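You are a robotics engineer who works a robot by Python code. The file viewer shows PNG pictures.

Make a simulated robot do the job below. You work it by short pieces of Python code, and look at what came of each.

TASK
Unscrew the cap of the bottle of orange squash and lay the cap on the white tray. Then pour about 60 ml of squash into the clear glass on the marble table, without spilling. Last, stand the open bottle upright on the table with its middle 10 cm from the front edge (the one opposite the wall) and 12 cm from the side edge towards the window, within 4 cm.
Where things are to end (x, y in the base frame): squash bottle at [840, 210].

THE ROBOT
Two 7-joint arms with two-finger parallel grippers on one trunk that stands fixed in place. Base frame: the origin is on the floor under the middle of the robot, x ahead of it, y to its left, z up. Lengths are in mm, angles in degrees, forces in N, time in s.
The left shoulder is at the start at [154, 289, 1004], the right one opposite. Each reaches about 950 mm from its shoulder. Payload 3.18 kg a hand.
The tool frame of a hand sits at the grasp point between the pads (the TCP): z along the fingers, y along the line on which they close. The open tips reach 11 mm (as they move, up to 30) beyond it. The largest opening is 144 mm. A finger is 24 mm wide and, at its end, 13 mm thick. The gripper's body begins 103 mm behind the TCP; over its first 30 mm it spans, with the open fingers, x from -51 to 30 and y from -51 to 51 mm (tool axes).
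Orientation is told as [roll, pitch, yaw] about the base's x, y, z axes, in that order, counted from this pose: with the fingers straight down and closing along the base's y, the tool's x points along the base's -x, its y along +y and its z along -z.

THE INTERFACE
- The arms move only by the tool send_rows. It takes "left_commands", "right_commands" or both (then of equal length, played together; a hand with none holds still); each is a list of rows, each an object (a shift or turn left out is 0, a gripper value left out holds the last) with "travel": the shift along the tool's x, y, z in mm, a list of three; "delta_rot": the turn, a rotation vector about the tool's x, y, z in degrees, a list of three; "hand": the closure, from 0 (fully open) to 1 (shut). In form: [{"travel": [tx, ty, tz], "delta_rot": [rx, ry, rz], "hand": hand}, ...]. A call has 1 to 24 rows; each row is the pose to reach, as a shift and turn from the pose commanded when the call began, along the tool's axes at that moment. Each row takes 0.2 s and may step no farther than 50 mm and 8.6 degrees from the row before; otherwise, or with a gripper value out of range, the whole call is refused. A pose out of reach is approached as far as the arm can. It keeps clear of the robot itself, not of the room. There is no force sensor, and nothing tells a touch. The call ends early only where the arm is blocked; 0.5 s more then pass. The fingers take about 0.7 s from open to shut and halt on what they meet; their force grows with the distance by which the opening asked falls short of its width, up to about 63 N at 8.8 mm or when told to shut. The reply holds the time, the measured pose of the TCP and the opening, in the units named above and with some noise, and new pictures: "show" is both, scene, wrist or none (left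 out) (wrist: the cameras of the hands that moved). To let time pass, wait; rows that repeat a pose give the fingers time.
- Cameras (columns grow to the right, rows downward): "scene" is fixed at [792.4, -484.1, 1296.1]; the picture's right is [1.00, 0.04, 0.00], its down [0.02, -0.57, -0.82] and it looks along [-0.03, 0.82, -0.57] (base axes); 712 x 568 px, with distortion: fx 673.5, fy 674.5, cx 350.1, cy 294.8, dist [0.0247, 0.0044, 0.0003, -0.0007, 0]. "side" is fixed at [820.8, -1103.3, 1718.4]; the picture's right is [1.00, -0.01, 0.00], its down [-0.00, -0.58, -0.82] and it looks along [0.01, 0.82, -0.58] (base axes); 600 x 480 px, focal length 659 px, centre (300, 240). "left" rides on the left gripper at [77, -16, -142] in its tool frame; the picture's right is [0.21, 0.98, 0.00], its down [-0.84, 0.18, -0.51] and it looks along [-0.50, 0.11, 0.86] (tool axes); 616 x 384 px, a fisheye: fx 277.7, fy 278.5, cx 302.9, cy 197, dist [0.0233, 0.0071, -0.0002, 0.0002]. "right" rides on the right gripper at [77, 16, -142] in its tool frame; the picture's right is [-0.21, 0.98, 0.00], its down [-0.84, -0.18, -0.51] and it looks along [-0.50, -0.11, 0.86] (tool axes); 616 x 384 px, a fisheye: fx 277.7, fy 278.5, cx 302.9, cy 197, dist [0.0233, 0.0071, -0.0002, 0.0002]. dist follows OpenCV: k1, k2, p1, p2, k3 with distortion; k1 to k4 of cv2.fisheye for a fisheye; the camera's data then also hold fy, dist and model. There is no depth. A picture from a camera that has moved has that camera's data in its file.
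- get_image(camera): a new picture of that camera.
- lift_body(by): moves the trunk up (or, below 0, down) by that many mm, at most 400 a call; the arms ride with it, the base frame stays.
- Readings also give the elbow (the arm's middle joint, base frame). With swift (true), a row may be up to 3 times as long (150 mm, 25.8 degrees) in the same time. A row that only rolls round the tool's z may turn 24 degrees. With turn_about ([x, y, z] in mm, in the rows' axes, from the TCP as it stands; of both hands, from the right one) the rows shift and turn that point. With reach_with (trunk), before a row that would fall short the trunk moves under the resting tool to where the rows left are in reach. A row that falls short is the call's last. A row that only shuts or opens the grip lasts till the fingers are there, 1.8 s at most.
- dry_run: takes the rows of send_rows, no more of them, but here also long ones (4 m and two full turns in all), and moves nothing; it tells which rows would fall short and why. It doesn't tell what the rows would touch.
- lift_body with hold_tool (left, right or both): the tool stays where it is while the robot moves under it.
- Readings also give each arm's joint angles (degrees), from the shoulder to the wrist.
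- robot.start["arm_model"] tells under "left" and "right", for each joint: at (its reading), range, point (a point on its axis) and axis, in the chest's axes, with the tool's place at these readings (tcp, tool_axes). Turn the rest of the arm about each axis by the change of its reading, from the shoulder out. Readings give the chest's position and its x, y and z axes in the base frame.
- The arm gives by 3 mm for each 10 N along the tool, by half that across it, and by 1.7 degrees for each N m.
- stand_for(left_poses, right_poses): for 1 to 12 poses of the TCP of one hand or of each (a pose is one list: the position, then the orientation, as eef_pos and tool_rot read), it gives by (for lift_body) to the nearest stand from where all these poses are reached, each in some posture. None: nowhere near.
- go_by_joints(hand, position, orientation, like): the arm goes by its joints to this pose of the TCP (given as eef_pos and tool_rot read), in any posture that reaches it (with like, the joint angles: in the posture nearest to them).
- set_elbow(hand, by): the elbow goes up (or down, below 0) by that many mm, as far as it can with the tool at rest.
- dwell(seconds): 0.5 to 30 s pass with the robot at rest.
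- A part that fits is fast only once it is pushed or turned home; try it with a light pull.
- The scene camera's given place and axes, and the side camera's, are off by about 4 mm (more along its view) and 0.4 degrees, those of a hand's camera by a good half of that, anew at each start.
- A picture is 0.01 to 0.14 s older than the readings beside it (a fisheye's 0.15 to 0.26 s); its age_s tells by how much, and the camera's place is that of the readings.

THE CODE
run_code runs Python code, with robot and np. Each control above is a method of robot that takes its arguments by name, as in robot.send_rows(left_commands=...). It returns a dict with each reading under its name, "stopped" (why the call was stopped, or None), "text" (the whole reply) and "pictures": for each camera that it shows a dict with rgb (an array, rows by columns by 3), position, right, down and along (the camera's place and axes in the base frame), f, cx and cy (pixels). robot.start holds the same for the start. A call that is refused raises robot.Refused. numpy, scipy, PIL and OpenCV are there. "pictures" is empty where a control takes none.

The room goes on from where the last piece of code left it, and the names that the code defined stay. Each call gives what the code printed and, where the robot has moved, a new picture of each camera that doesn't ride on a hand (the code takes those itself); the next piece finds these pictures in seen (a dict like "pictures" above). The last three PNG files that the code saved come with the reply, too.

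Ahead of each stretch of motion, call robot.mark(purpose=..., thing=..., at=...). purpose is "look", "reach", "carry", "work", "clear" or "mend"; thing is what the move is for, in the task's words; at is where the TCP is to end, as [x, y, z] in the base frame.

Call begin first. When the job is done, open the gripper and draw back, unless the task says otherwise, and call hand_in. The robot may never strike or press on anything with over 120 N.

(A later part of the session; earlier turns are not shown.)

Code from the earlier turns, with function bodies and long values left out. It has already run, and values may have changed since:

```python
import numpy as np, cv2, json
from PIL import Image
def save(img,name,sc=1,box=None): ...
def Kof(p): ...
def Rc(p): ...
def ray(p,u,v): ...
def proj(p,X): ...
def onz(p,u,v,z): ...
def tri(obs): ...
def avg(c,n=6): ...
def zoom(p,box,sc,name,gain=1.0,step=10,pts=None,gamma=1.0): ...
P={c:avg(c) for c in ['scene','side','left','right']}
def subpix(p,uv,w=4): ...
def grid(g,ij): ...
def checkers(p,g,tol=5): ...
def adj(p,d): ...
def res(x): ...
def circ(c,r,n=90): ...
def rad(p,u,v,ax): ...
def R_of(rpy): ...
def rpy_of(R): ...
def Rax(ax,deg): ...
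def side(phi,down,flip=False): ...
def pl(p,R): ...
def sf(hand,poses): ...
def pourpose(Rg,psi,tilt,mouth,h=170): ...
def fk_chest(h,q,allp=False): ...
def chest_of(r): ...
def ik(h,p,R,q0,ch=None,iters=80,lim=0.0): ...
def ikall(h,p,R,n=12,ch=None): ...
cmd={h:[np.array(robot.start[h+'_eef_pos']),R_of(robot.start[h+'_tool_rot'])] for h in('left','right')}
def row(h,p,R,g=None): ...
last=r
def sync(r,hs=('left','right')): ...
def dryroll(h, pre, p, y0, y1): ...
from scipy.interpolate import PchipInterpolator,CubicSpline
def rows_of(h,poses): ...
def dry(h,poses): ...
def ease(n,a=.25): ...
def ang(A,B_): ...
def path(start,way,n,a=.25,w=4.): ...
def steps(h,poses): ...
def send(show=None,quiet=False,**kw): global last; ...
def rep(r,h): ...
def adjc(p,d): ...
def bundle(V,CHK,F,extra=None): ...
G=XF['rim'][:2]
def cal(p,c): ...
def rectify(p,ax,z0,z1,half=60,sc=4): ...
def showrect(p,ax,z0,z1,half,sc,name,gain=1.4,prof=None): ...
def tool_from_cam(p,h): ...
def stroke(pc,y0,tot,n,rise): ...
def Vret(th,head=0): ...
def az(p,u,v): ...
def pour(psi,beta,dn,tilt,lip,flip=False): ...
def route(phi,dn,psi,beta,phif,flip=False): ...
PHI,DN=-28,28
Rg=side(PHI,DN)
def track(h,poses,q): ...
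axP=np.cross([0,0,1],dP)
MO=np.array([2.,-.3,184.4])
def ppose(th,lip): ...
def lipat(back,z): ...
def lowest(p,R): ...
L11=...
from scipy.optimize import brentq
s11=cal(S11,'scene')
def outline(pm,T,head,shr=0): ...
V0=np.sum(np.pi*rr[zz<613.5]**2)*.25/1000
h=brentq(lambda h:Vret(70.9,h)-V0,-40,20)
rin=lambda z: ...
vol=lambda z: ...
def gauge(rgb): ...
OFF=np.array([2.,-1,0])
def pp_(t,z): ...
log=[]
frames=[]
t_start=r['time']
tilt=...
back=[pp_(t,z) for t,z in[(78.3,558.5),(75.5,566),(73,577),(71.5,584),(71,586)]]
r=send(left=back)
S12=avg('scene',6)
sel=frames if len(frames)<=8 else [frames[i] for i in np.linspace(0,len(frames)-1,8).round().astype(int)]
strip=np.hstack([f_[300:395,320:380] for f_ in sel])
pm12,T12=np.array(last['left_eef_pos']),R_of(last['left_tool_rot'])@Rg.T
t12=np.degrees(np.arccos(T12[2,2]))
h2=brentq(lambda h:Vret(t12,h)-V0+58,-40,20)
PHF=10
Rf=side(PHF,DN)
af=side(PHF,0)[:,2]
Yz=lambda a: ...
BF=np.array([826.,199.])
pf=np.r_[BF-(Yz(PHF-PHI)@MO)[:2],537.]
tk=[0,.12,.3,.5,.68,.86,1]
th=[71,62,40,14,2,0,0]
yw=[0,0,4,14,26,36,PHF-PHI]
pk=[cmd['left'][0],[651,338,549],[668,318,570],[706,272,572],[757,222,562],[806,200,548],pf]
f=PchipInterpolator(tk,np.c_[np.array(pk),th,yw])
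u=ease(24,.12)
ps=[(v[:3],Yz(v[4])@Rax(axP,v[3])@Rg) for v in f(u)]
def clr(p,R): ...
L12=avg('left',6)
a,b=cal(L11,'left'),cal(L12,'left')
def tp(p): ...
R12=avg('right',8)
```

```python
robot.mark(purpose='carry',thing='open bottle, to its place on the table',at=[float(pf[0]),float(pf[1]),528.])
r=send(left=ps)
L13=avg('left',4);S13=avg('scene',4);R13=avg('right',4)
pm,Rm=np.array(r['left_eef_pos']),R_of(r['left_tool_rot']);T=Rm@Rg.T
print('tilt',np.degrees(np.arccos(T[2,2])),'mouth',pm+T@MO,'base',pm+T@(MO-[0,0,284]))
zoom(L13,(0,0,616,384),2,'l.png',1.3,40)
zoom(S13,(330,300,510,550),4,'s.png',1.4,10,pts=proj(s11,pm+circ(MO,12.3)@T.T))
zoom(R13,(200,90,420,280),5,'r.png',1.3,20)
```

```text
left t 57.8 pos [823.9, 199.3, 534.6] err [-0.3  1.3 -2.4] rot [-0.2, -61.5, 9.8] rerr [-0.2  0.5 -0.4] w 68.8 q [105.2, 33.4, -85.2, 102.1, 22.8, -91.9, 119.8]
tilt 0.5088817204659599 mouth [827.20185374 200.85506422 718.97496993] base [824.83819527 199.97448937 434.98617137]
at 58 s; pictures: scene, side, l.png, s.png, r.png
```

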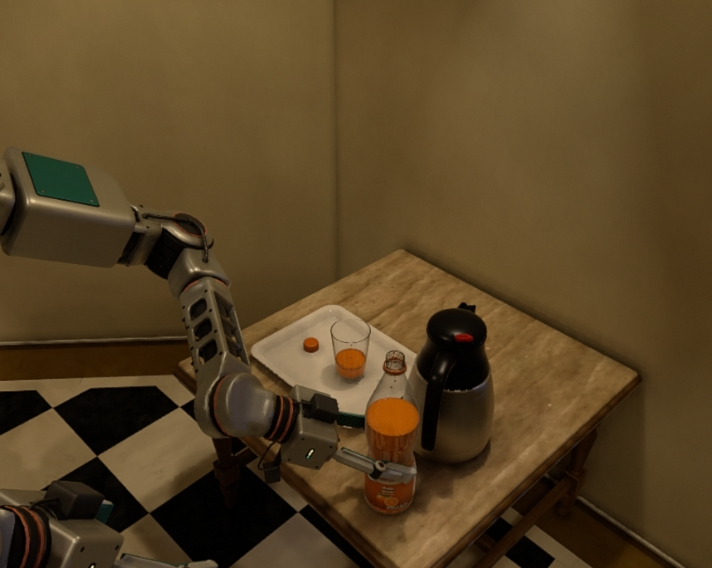

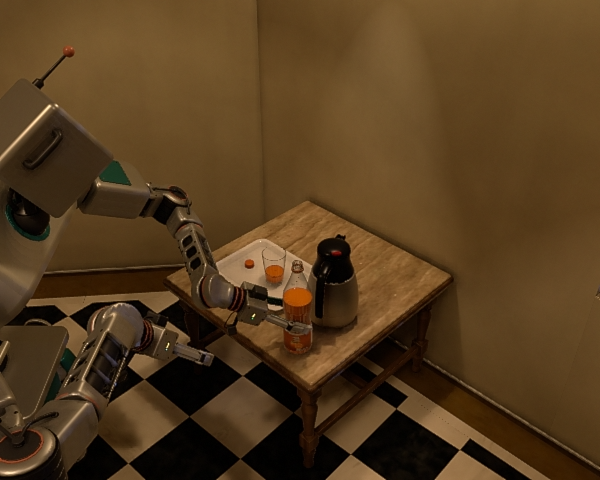

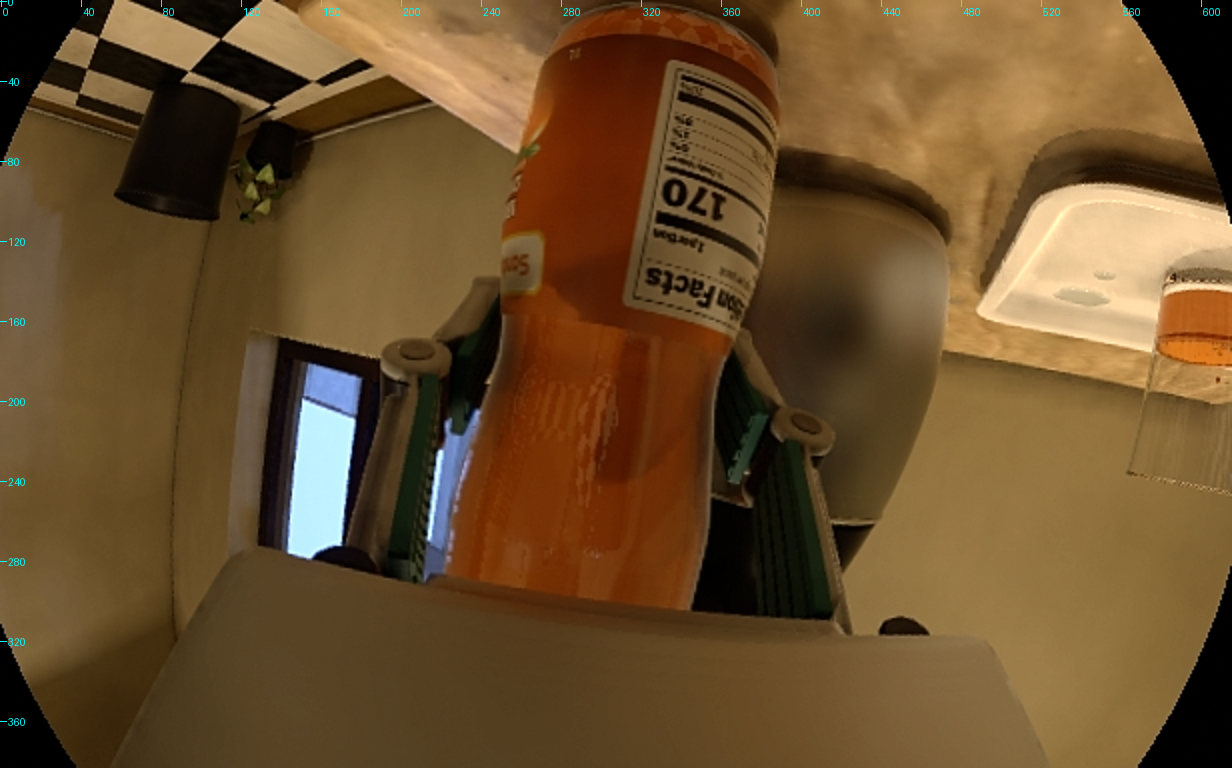

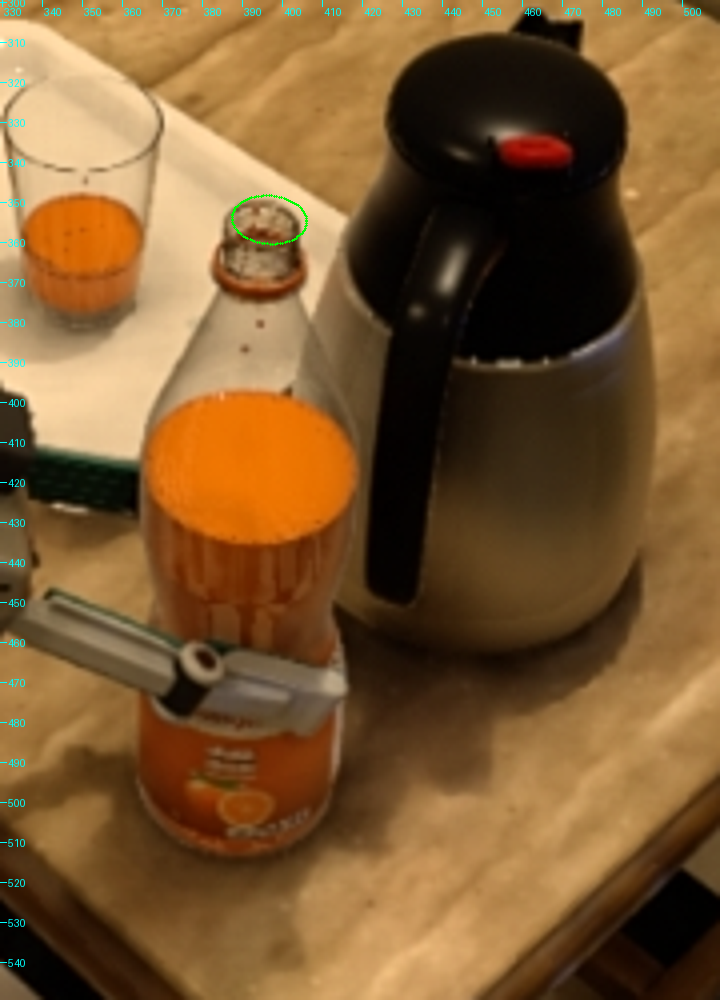

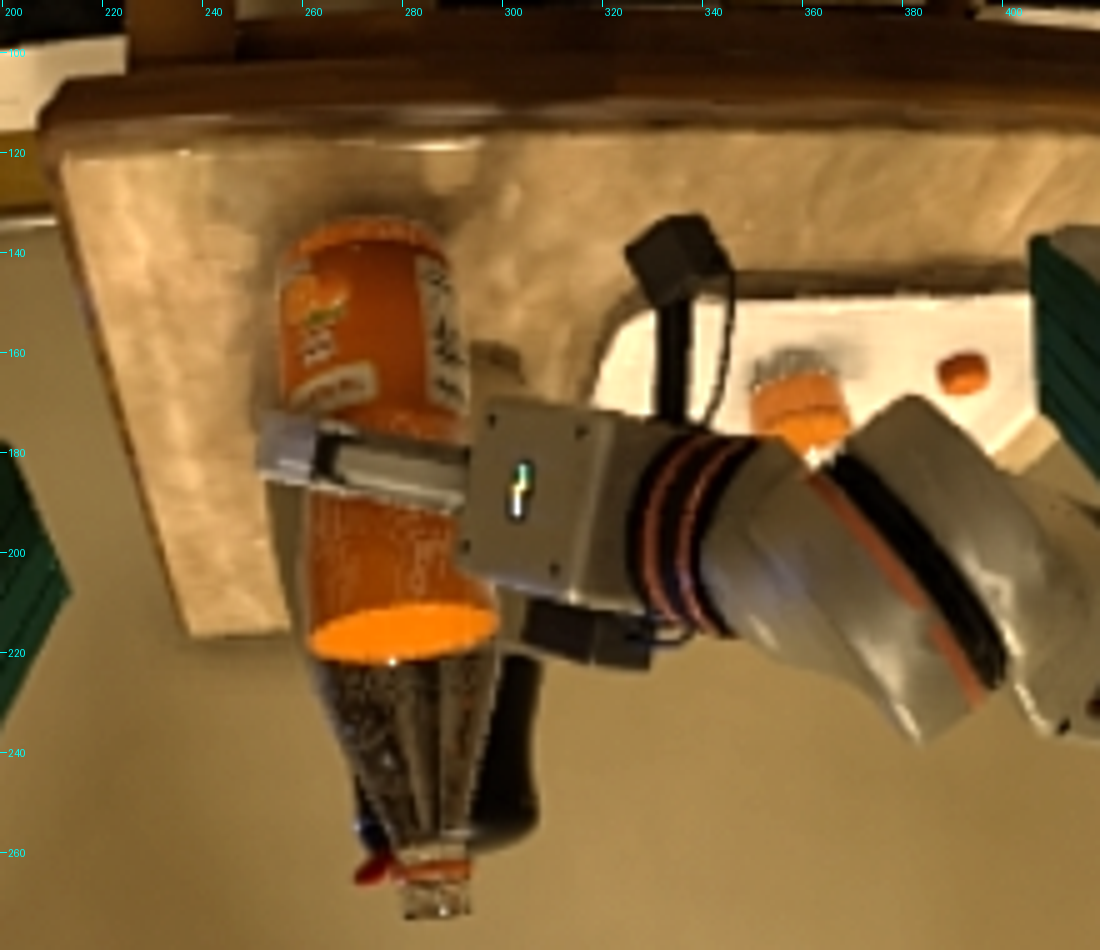

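```python
Rf2=Rax([0,1,0],-.3)@Rf
pd=pf+[2.5,0,-9.5]
ps=[(pf+(pd-pf)*t,Rf2) for t in(.35,.68,.9,1)]
r=send(left=ps)
if r['left_eef_pos'][2]<528.8 and not r['stopped']:
    pe=pd-150*af+[0,35,125]
    robot.mark(purpose='clear',thing='open bottle',at=[float(v) for v in pe])
    op=[(pd,Rf2,g) for g in(.5,.38,.27,.24)]
    out=[(p,R,.24) for p,R in path((pd,Rf2),[(pd-85*af+[0,0,42],Rf2),(pe,side(3,40))],12,.3)]
    d=dry('left',op+out);print(d['text'],steps('left',op+out))
    if 'every row' in d['text']:
        r=send(left=op+out)
L14=avg('left',4);S14=avg('scene',8);R14=avg('right',4)
zoom(L14,(0,0,616,384),2,'l.png',1.3,40)
zoom(S14,(240,280,520,560),4,'s.png',1.4,20)
zoom(R14,(200,90,480,280),4,'r.png',1.3,20)
```

```text
left t 58.8 pos [827.8, 199.5, 528.6] err [1.1 1.5 1.1] rot [-0.1, -61.6, 10.2] rerr [-0.1  0.7  0.1] w 68.8 q [105.1, 32.6, -86.1, 100.4, 21.9, -91.3, 120.6]
every row is in reach (np.float64(22.1), np.float64(2.8))
left t 62.8 pos [676.9, 206.8, 653.5] err [-2.1 -0.2  1. ] rot [0.2, -49.8, 2.8] rerr [ 0.1  0.2 -0. ] w 108.9 q [104.1, 45.1, -70.5, 138.0, 58.3, -120.5, 120.2]
at 63 s; pictures: scene, side, l.png, s.png, r.png
```

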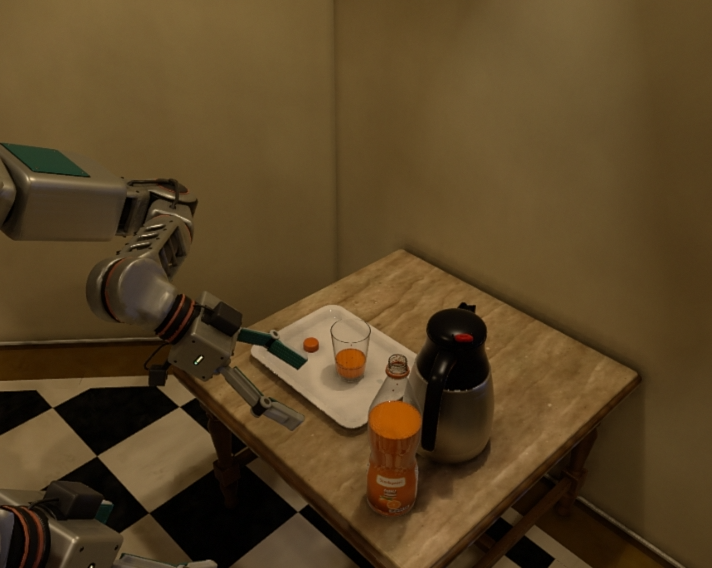

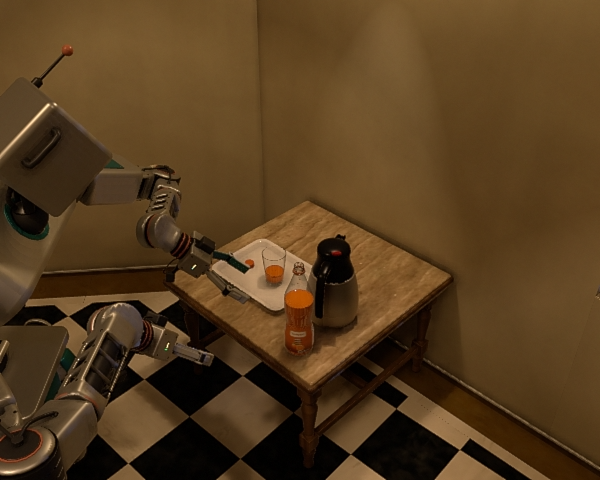

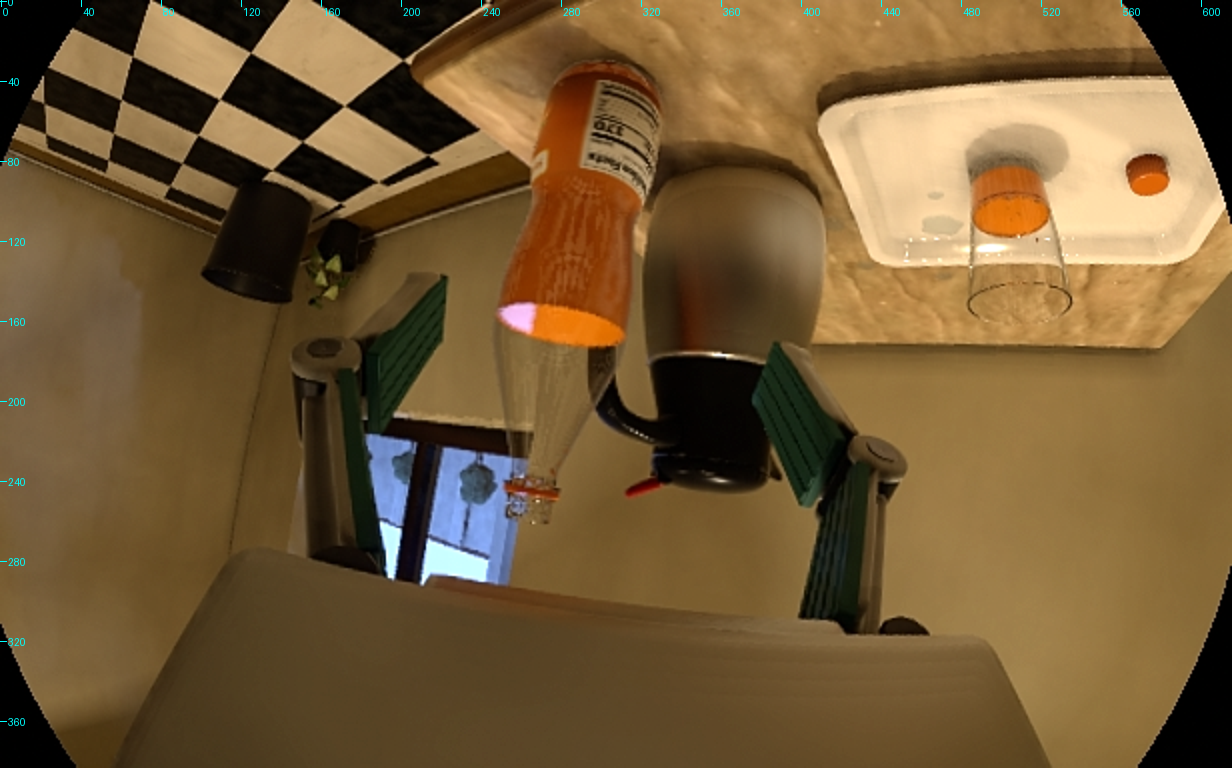

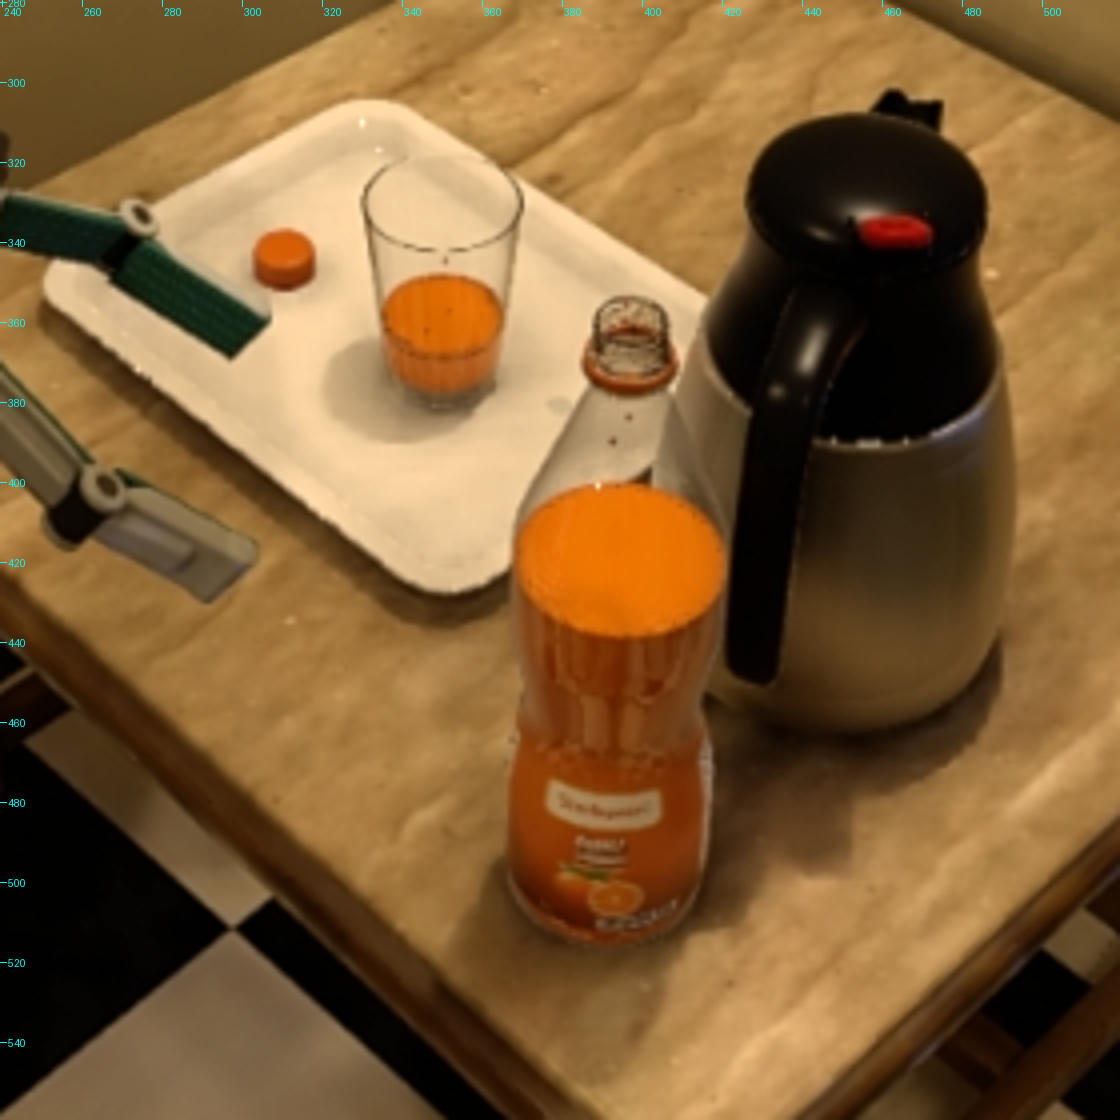

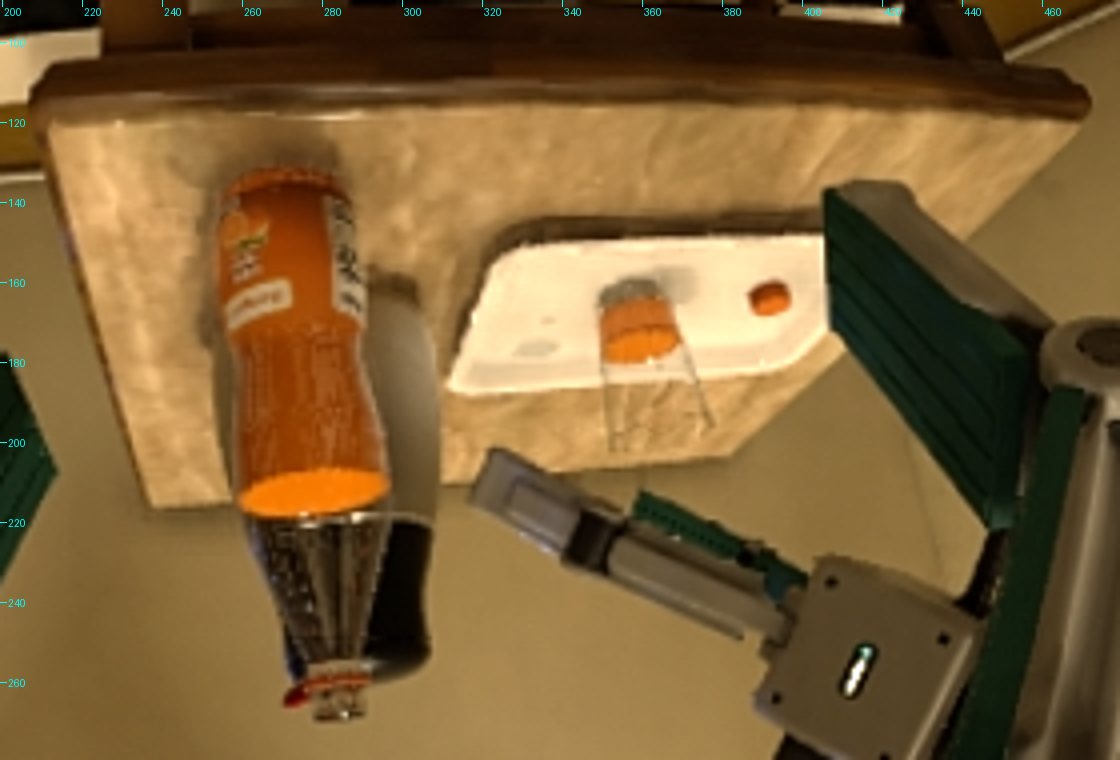

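```python
s14,l14,r14=cal(S14,'scene'),cal(L14,'left'),cal(R14,'right')
m,e=tri([(s14,397.3,359),(l14,263.3,259),(r14,284.3,268)]);print('mouth',m,e,'off target',np.hypot(*(m[:2]-[840,210])).round(1))
lq,e=tri([(s14,394.7,419.5),(l14,280.3,162),(r14,277.8,212.3)]);print('level',lq,e,'lost ml',round(np.pi*36.3**2*(613.2-lq[2])/1000,1))
print('glass',gauge(S14['rgb']))
df=np.abs(S14['rgb'].astype(int)-P['scene']['rgb'].astype(int)).max(2)
Image.fromarray(np.clip(df*4,0,255).astype(np.uint8)).crop((160,230,660,568)).resize((1000,676)).save('d.png')
```

```text
mouth [828.5 201.9 709.5] [0.7, 0.2, 0.6] off target 14.1
level [828.9 201.9 597.8] [0.3, 0.2, 0.4] lost ml 63.8
glass (58.050711209149306, 468.3, 20)
at 63 s; pictures: d.png
```

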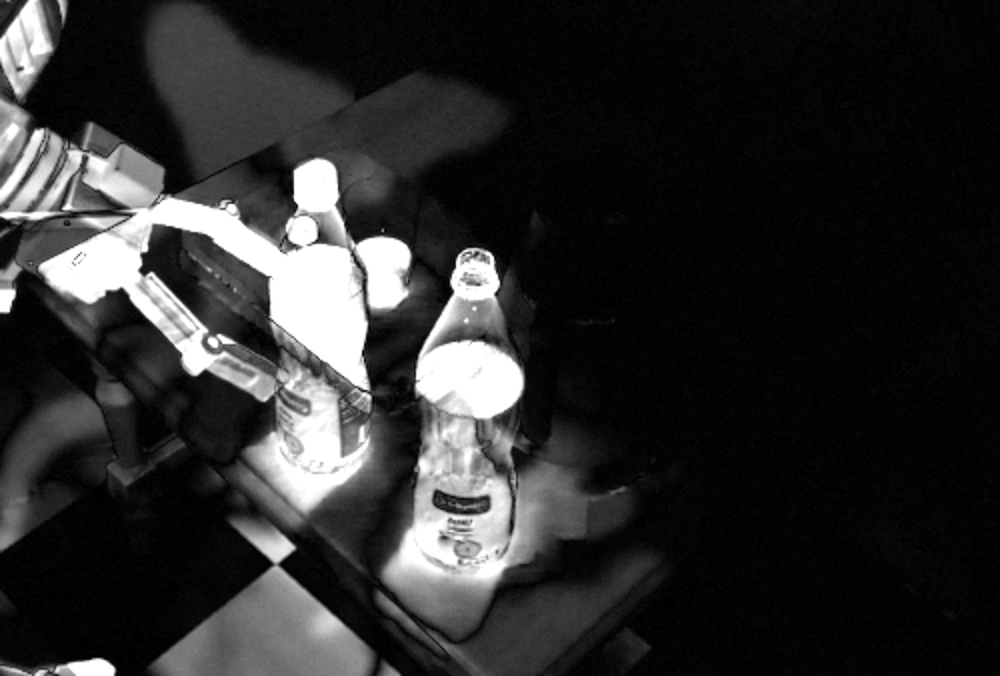

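Request:
hand_in()

```text
Handed in.
```

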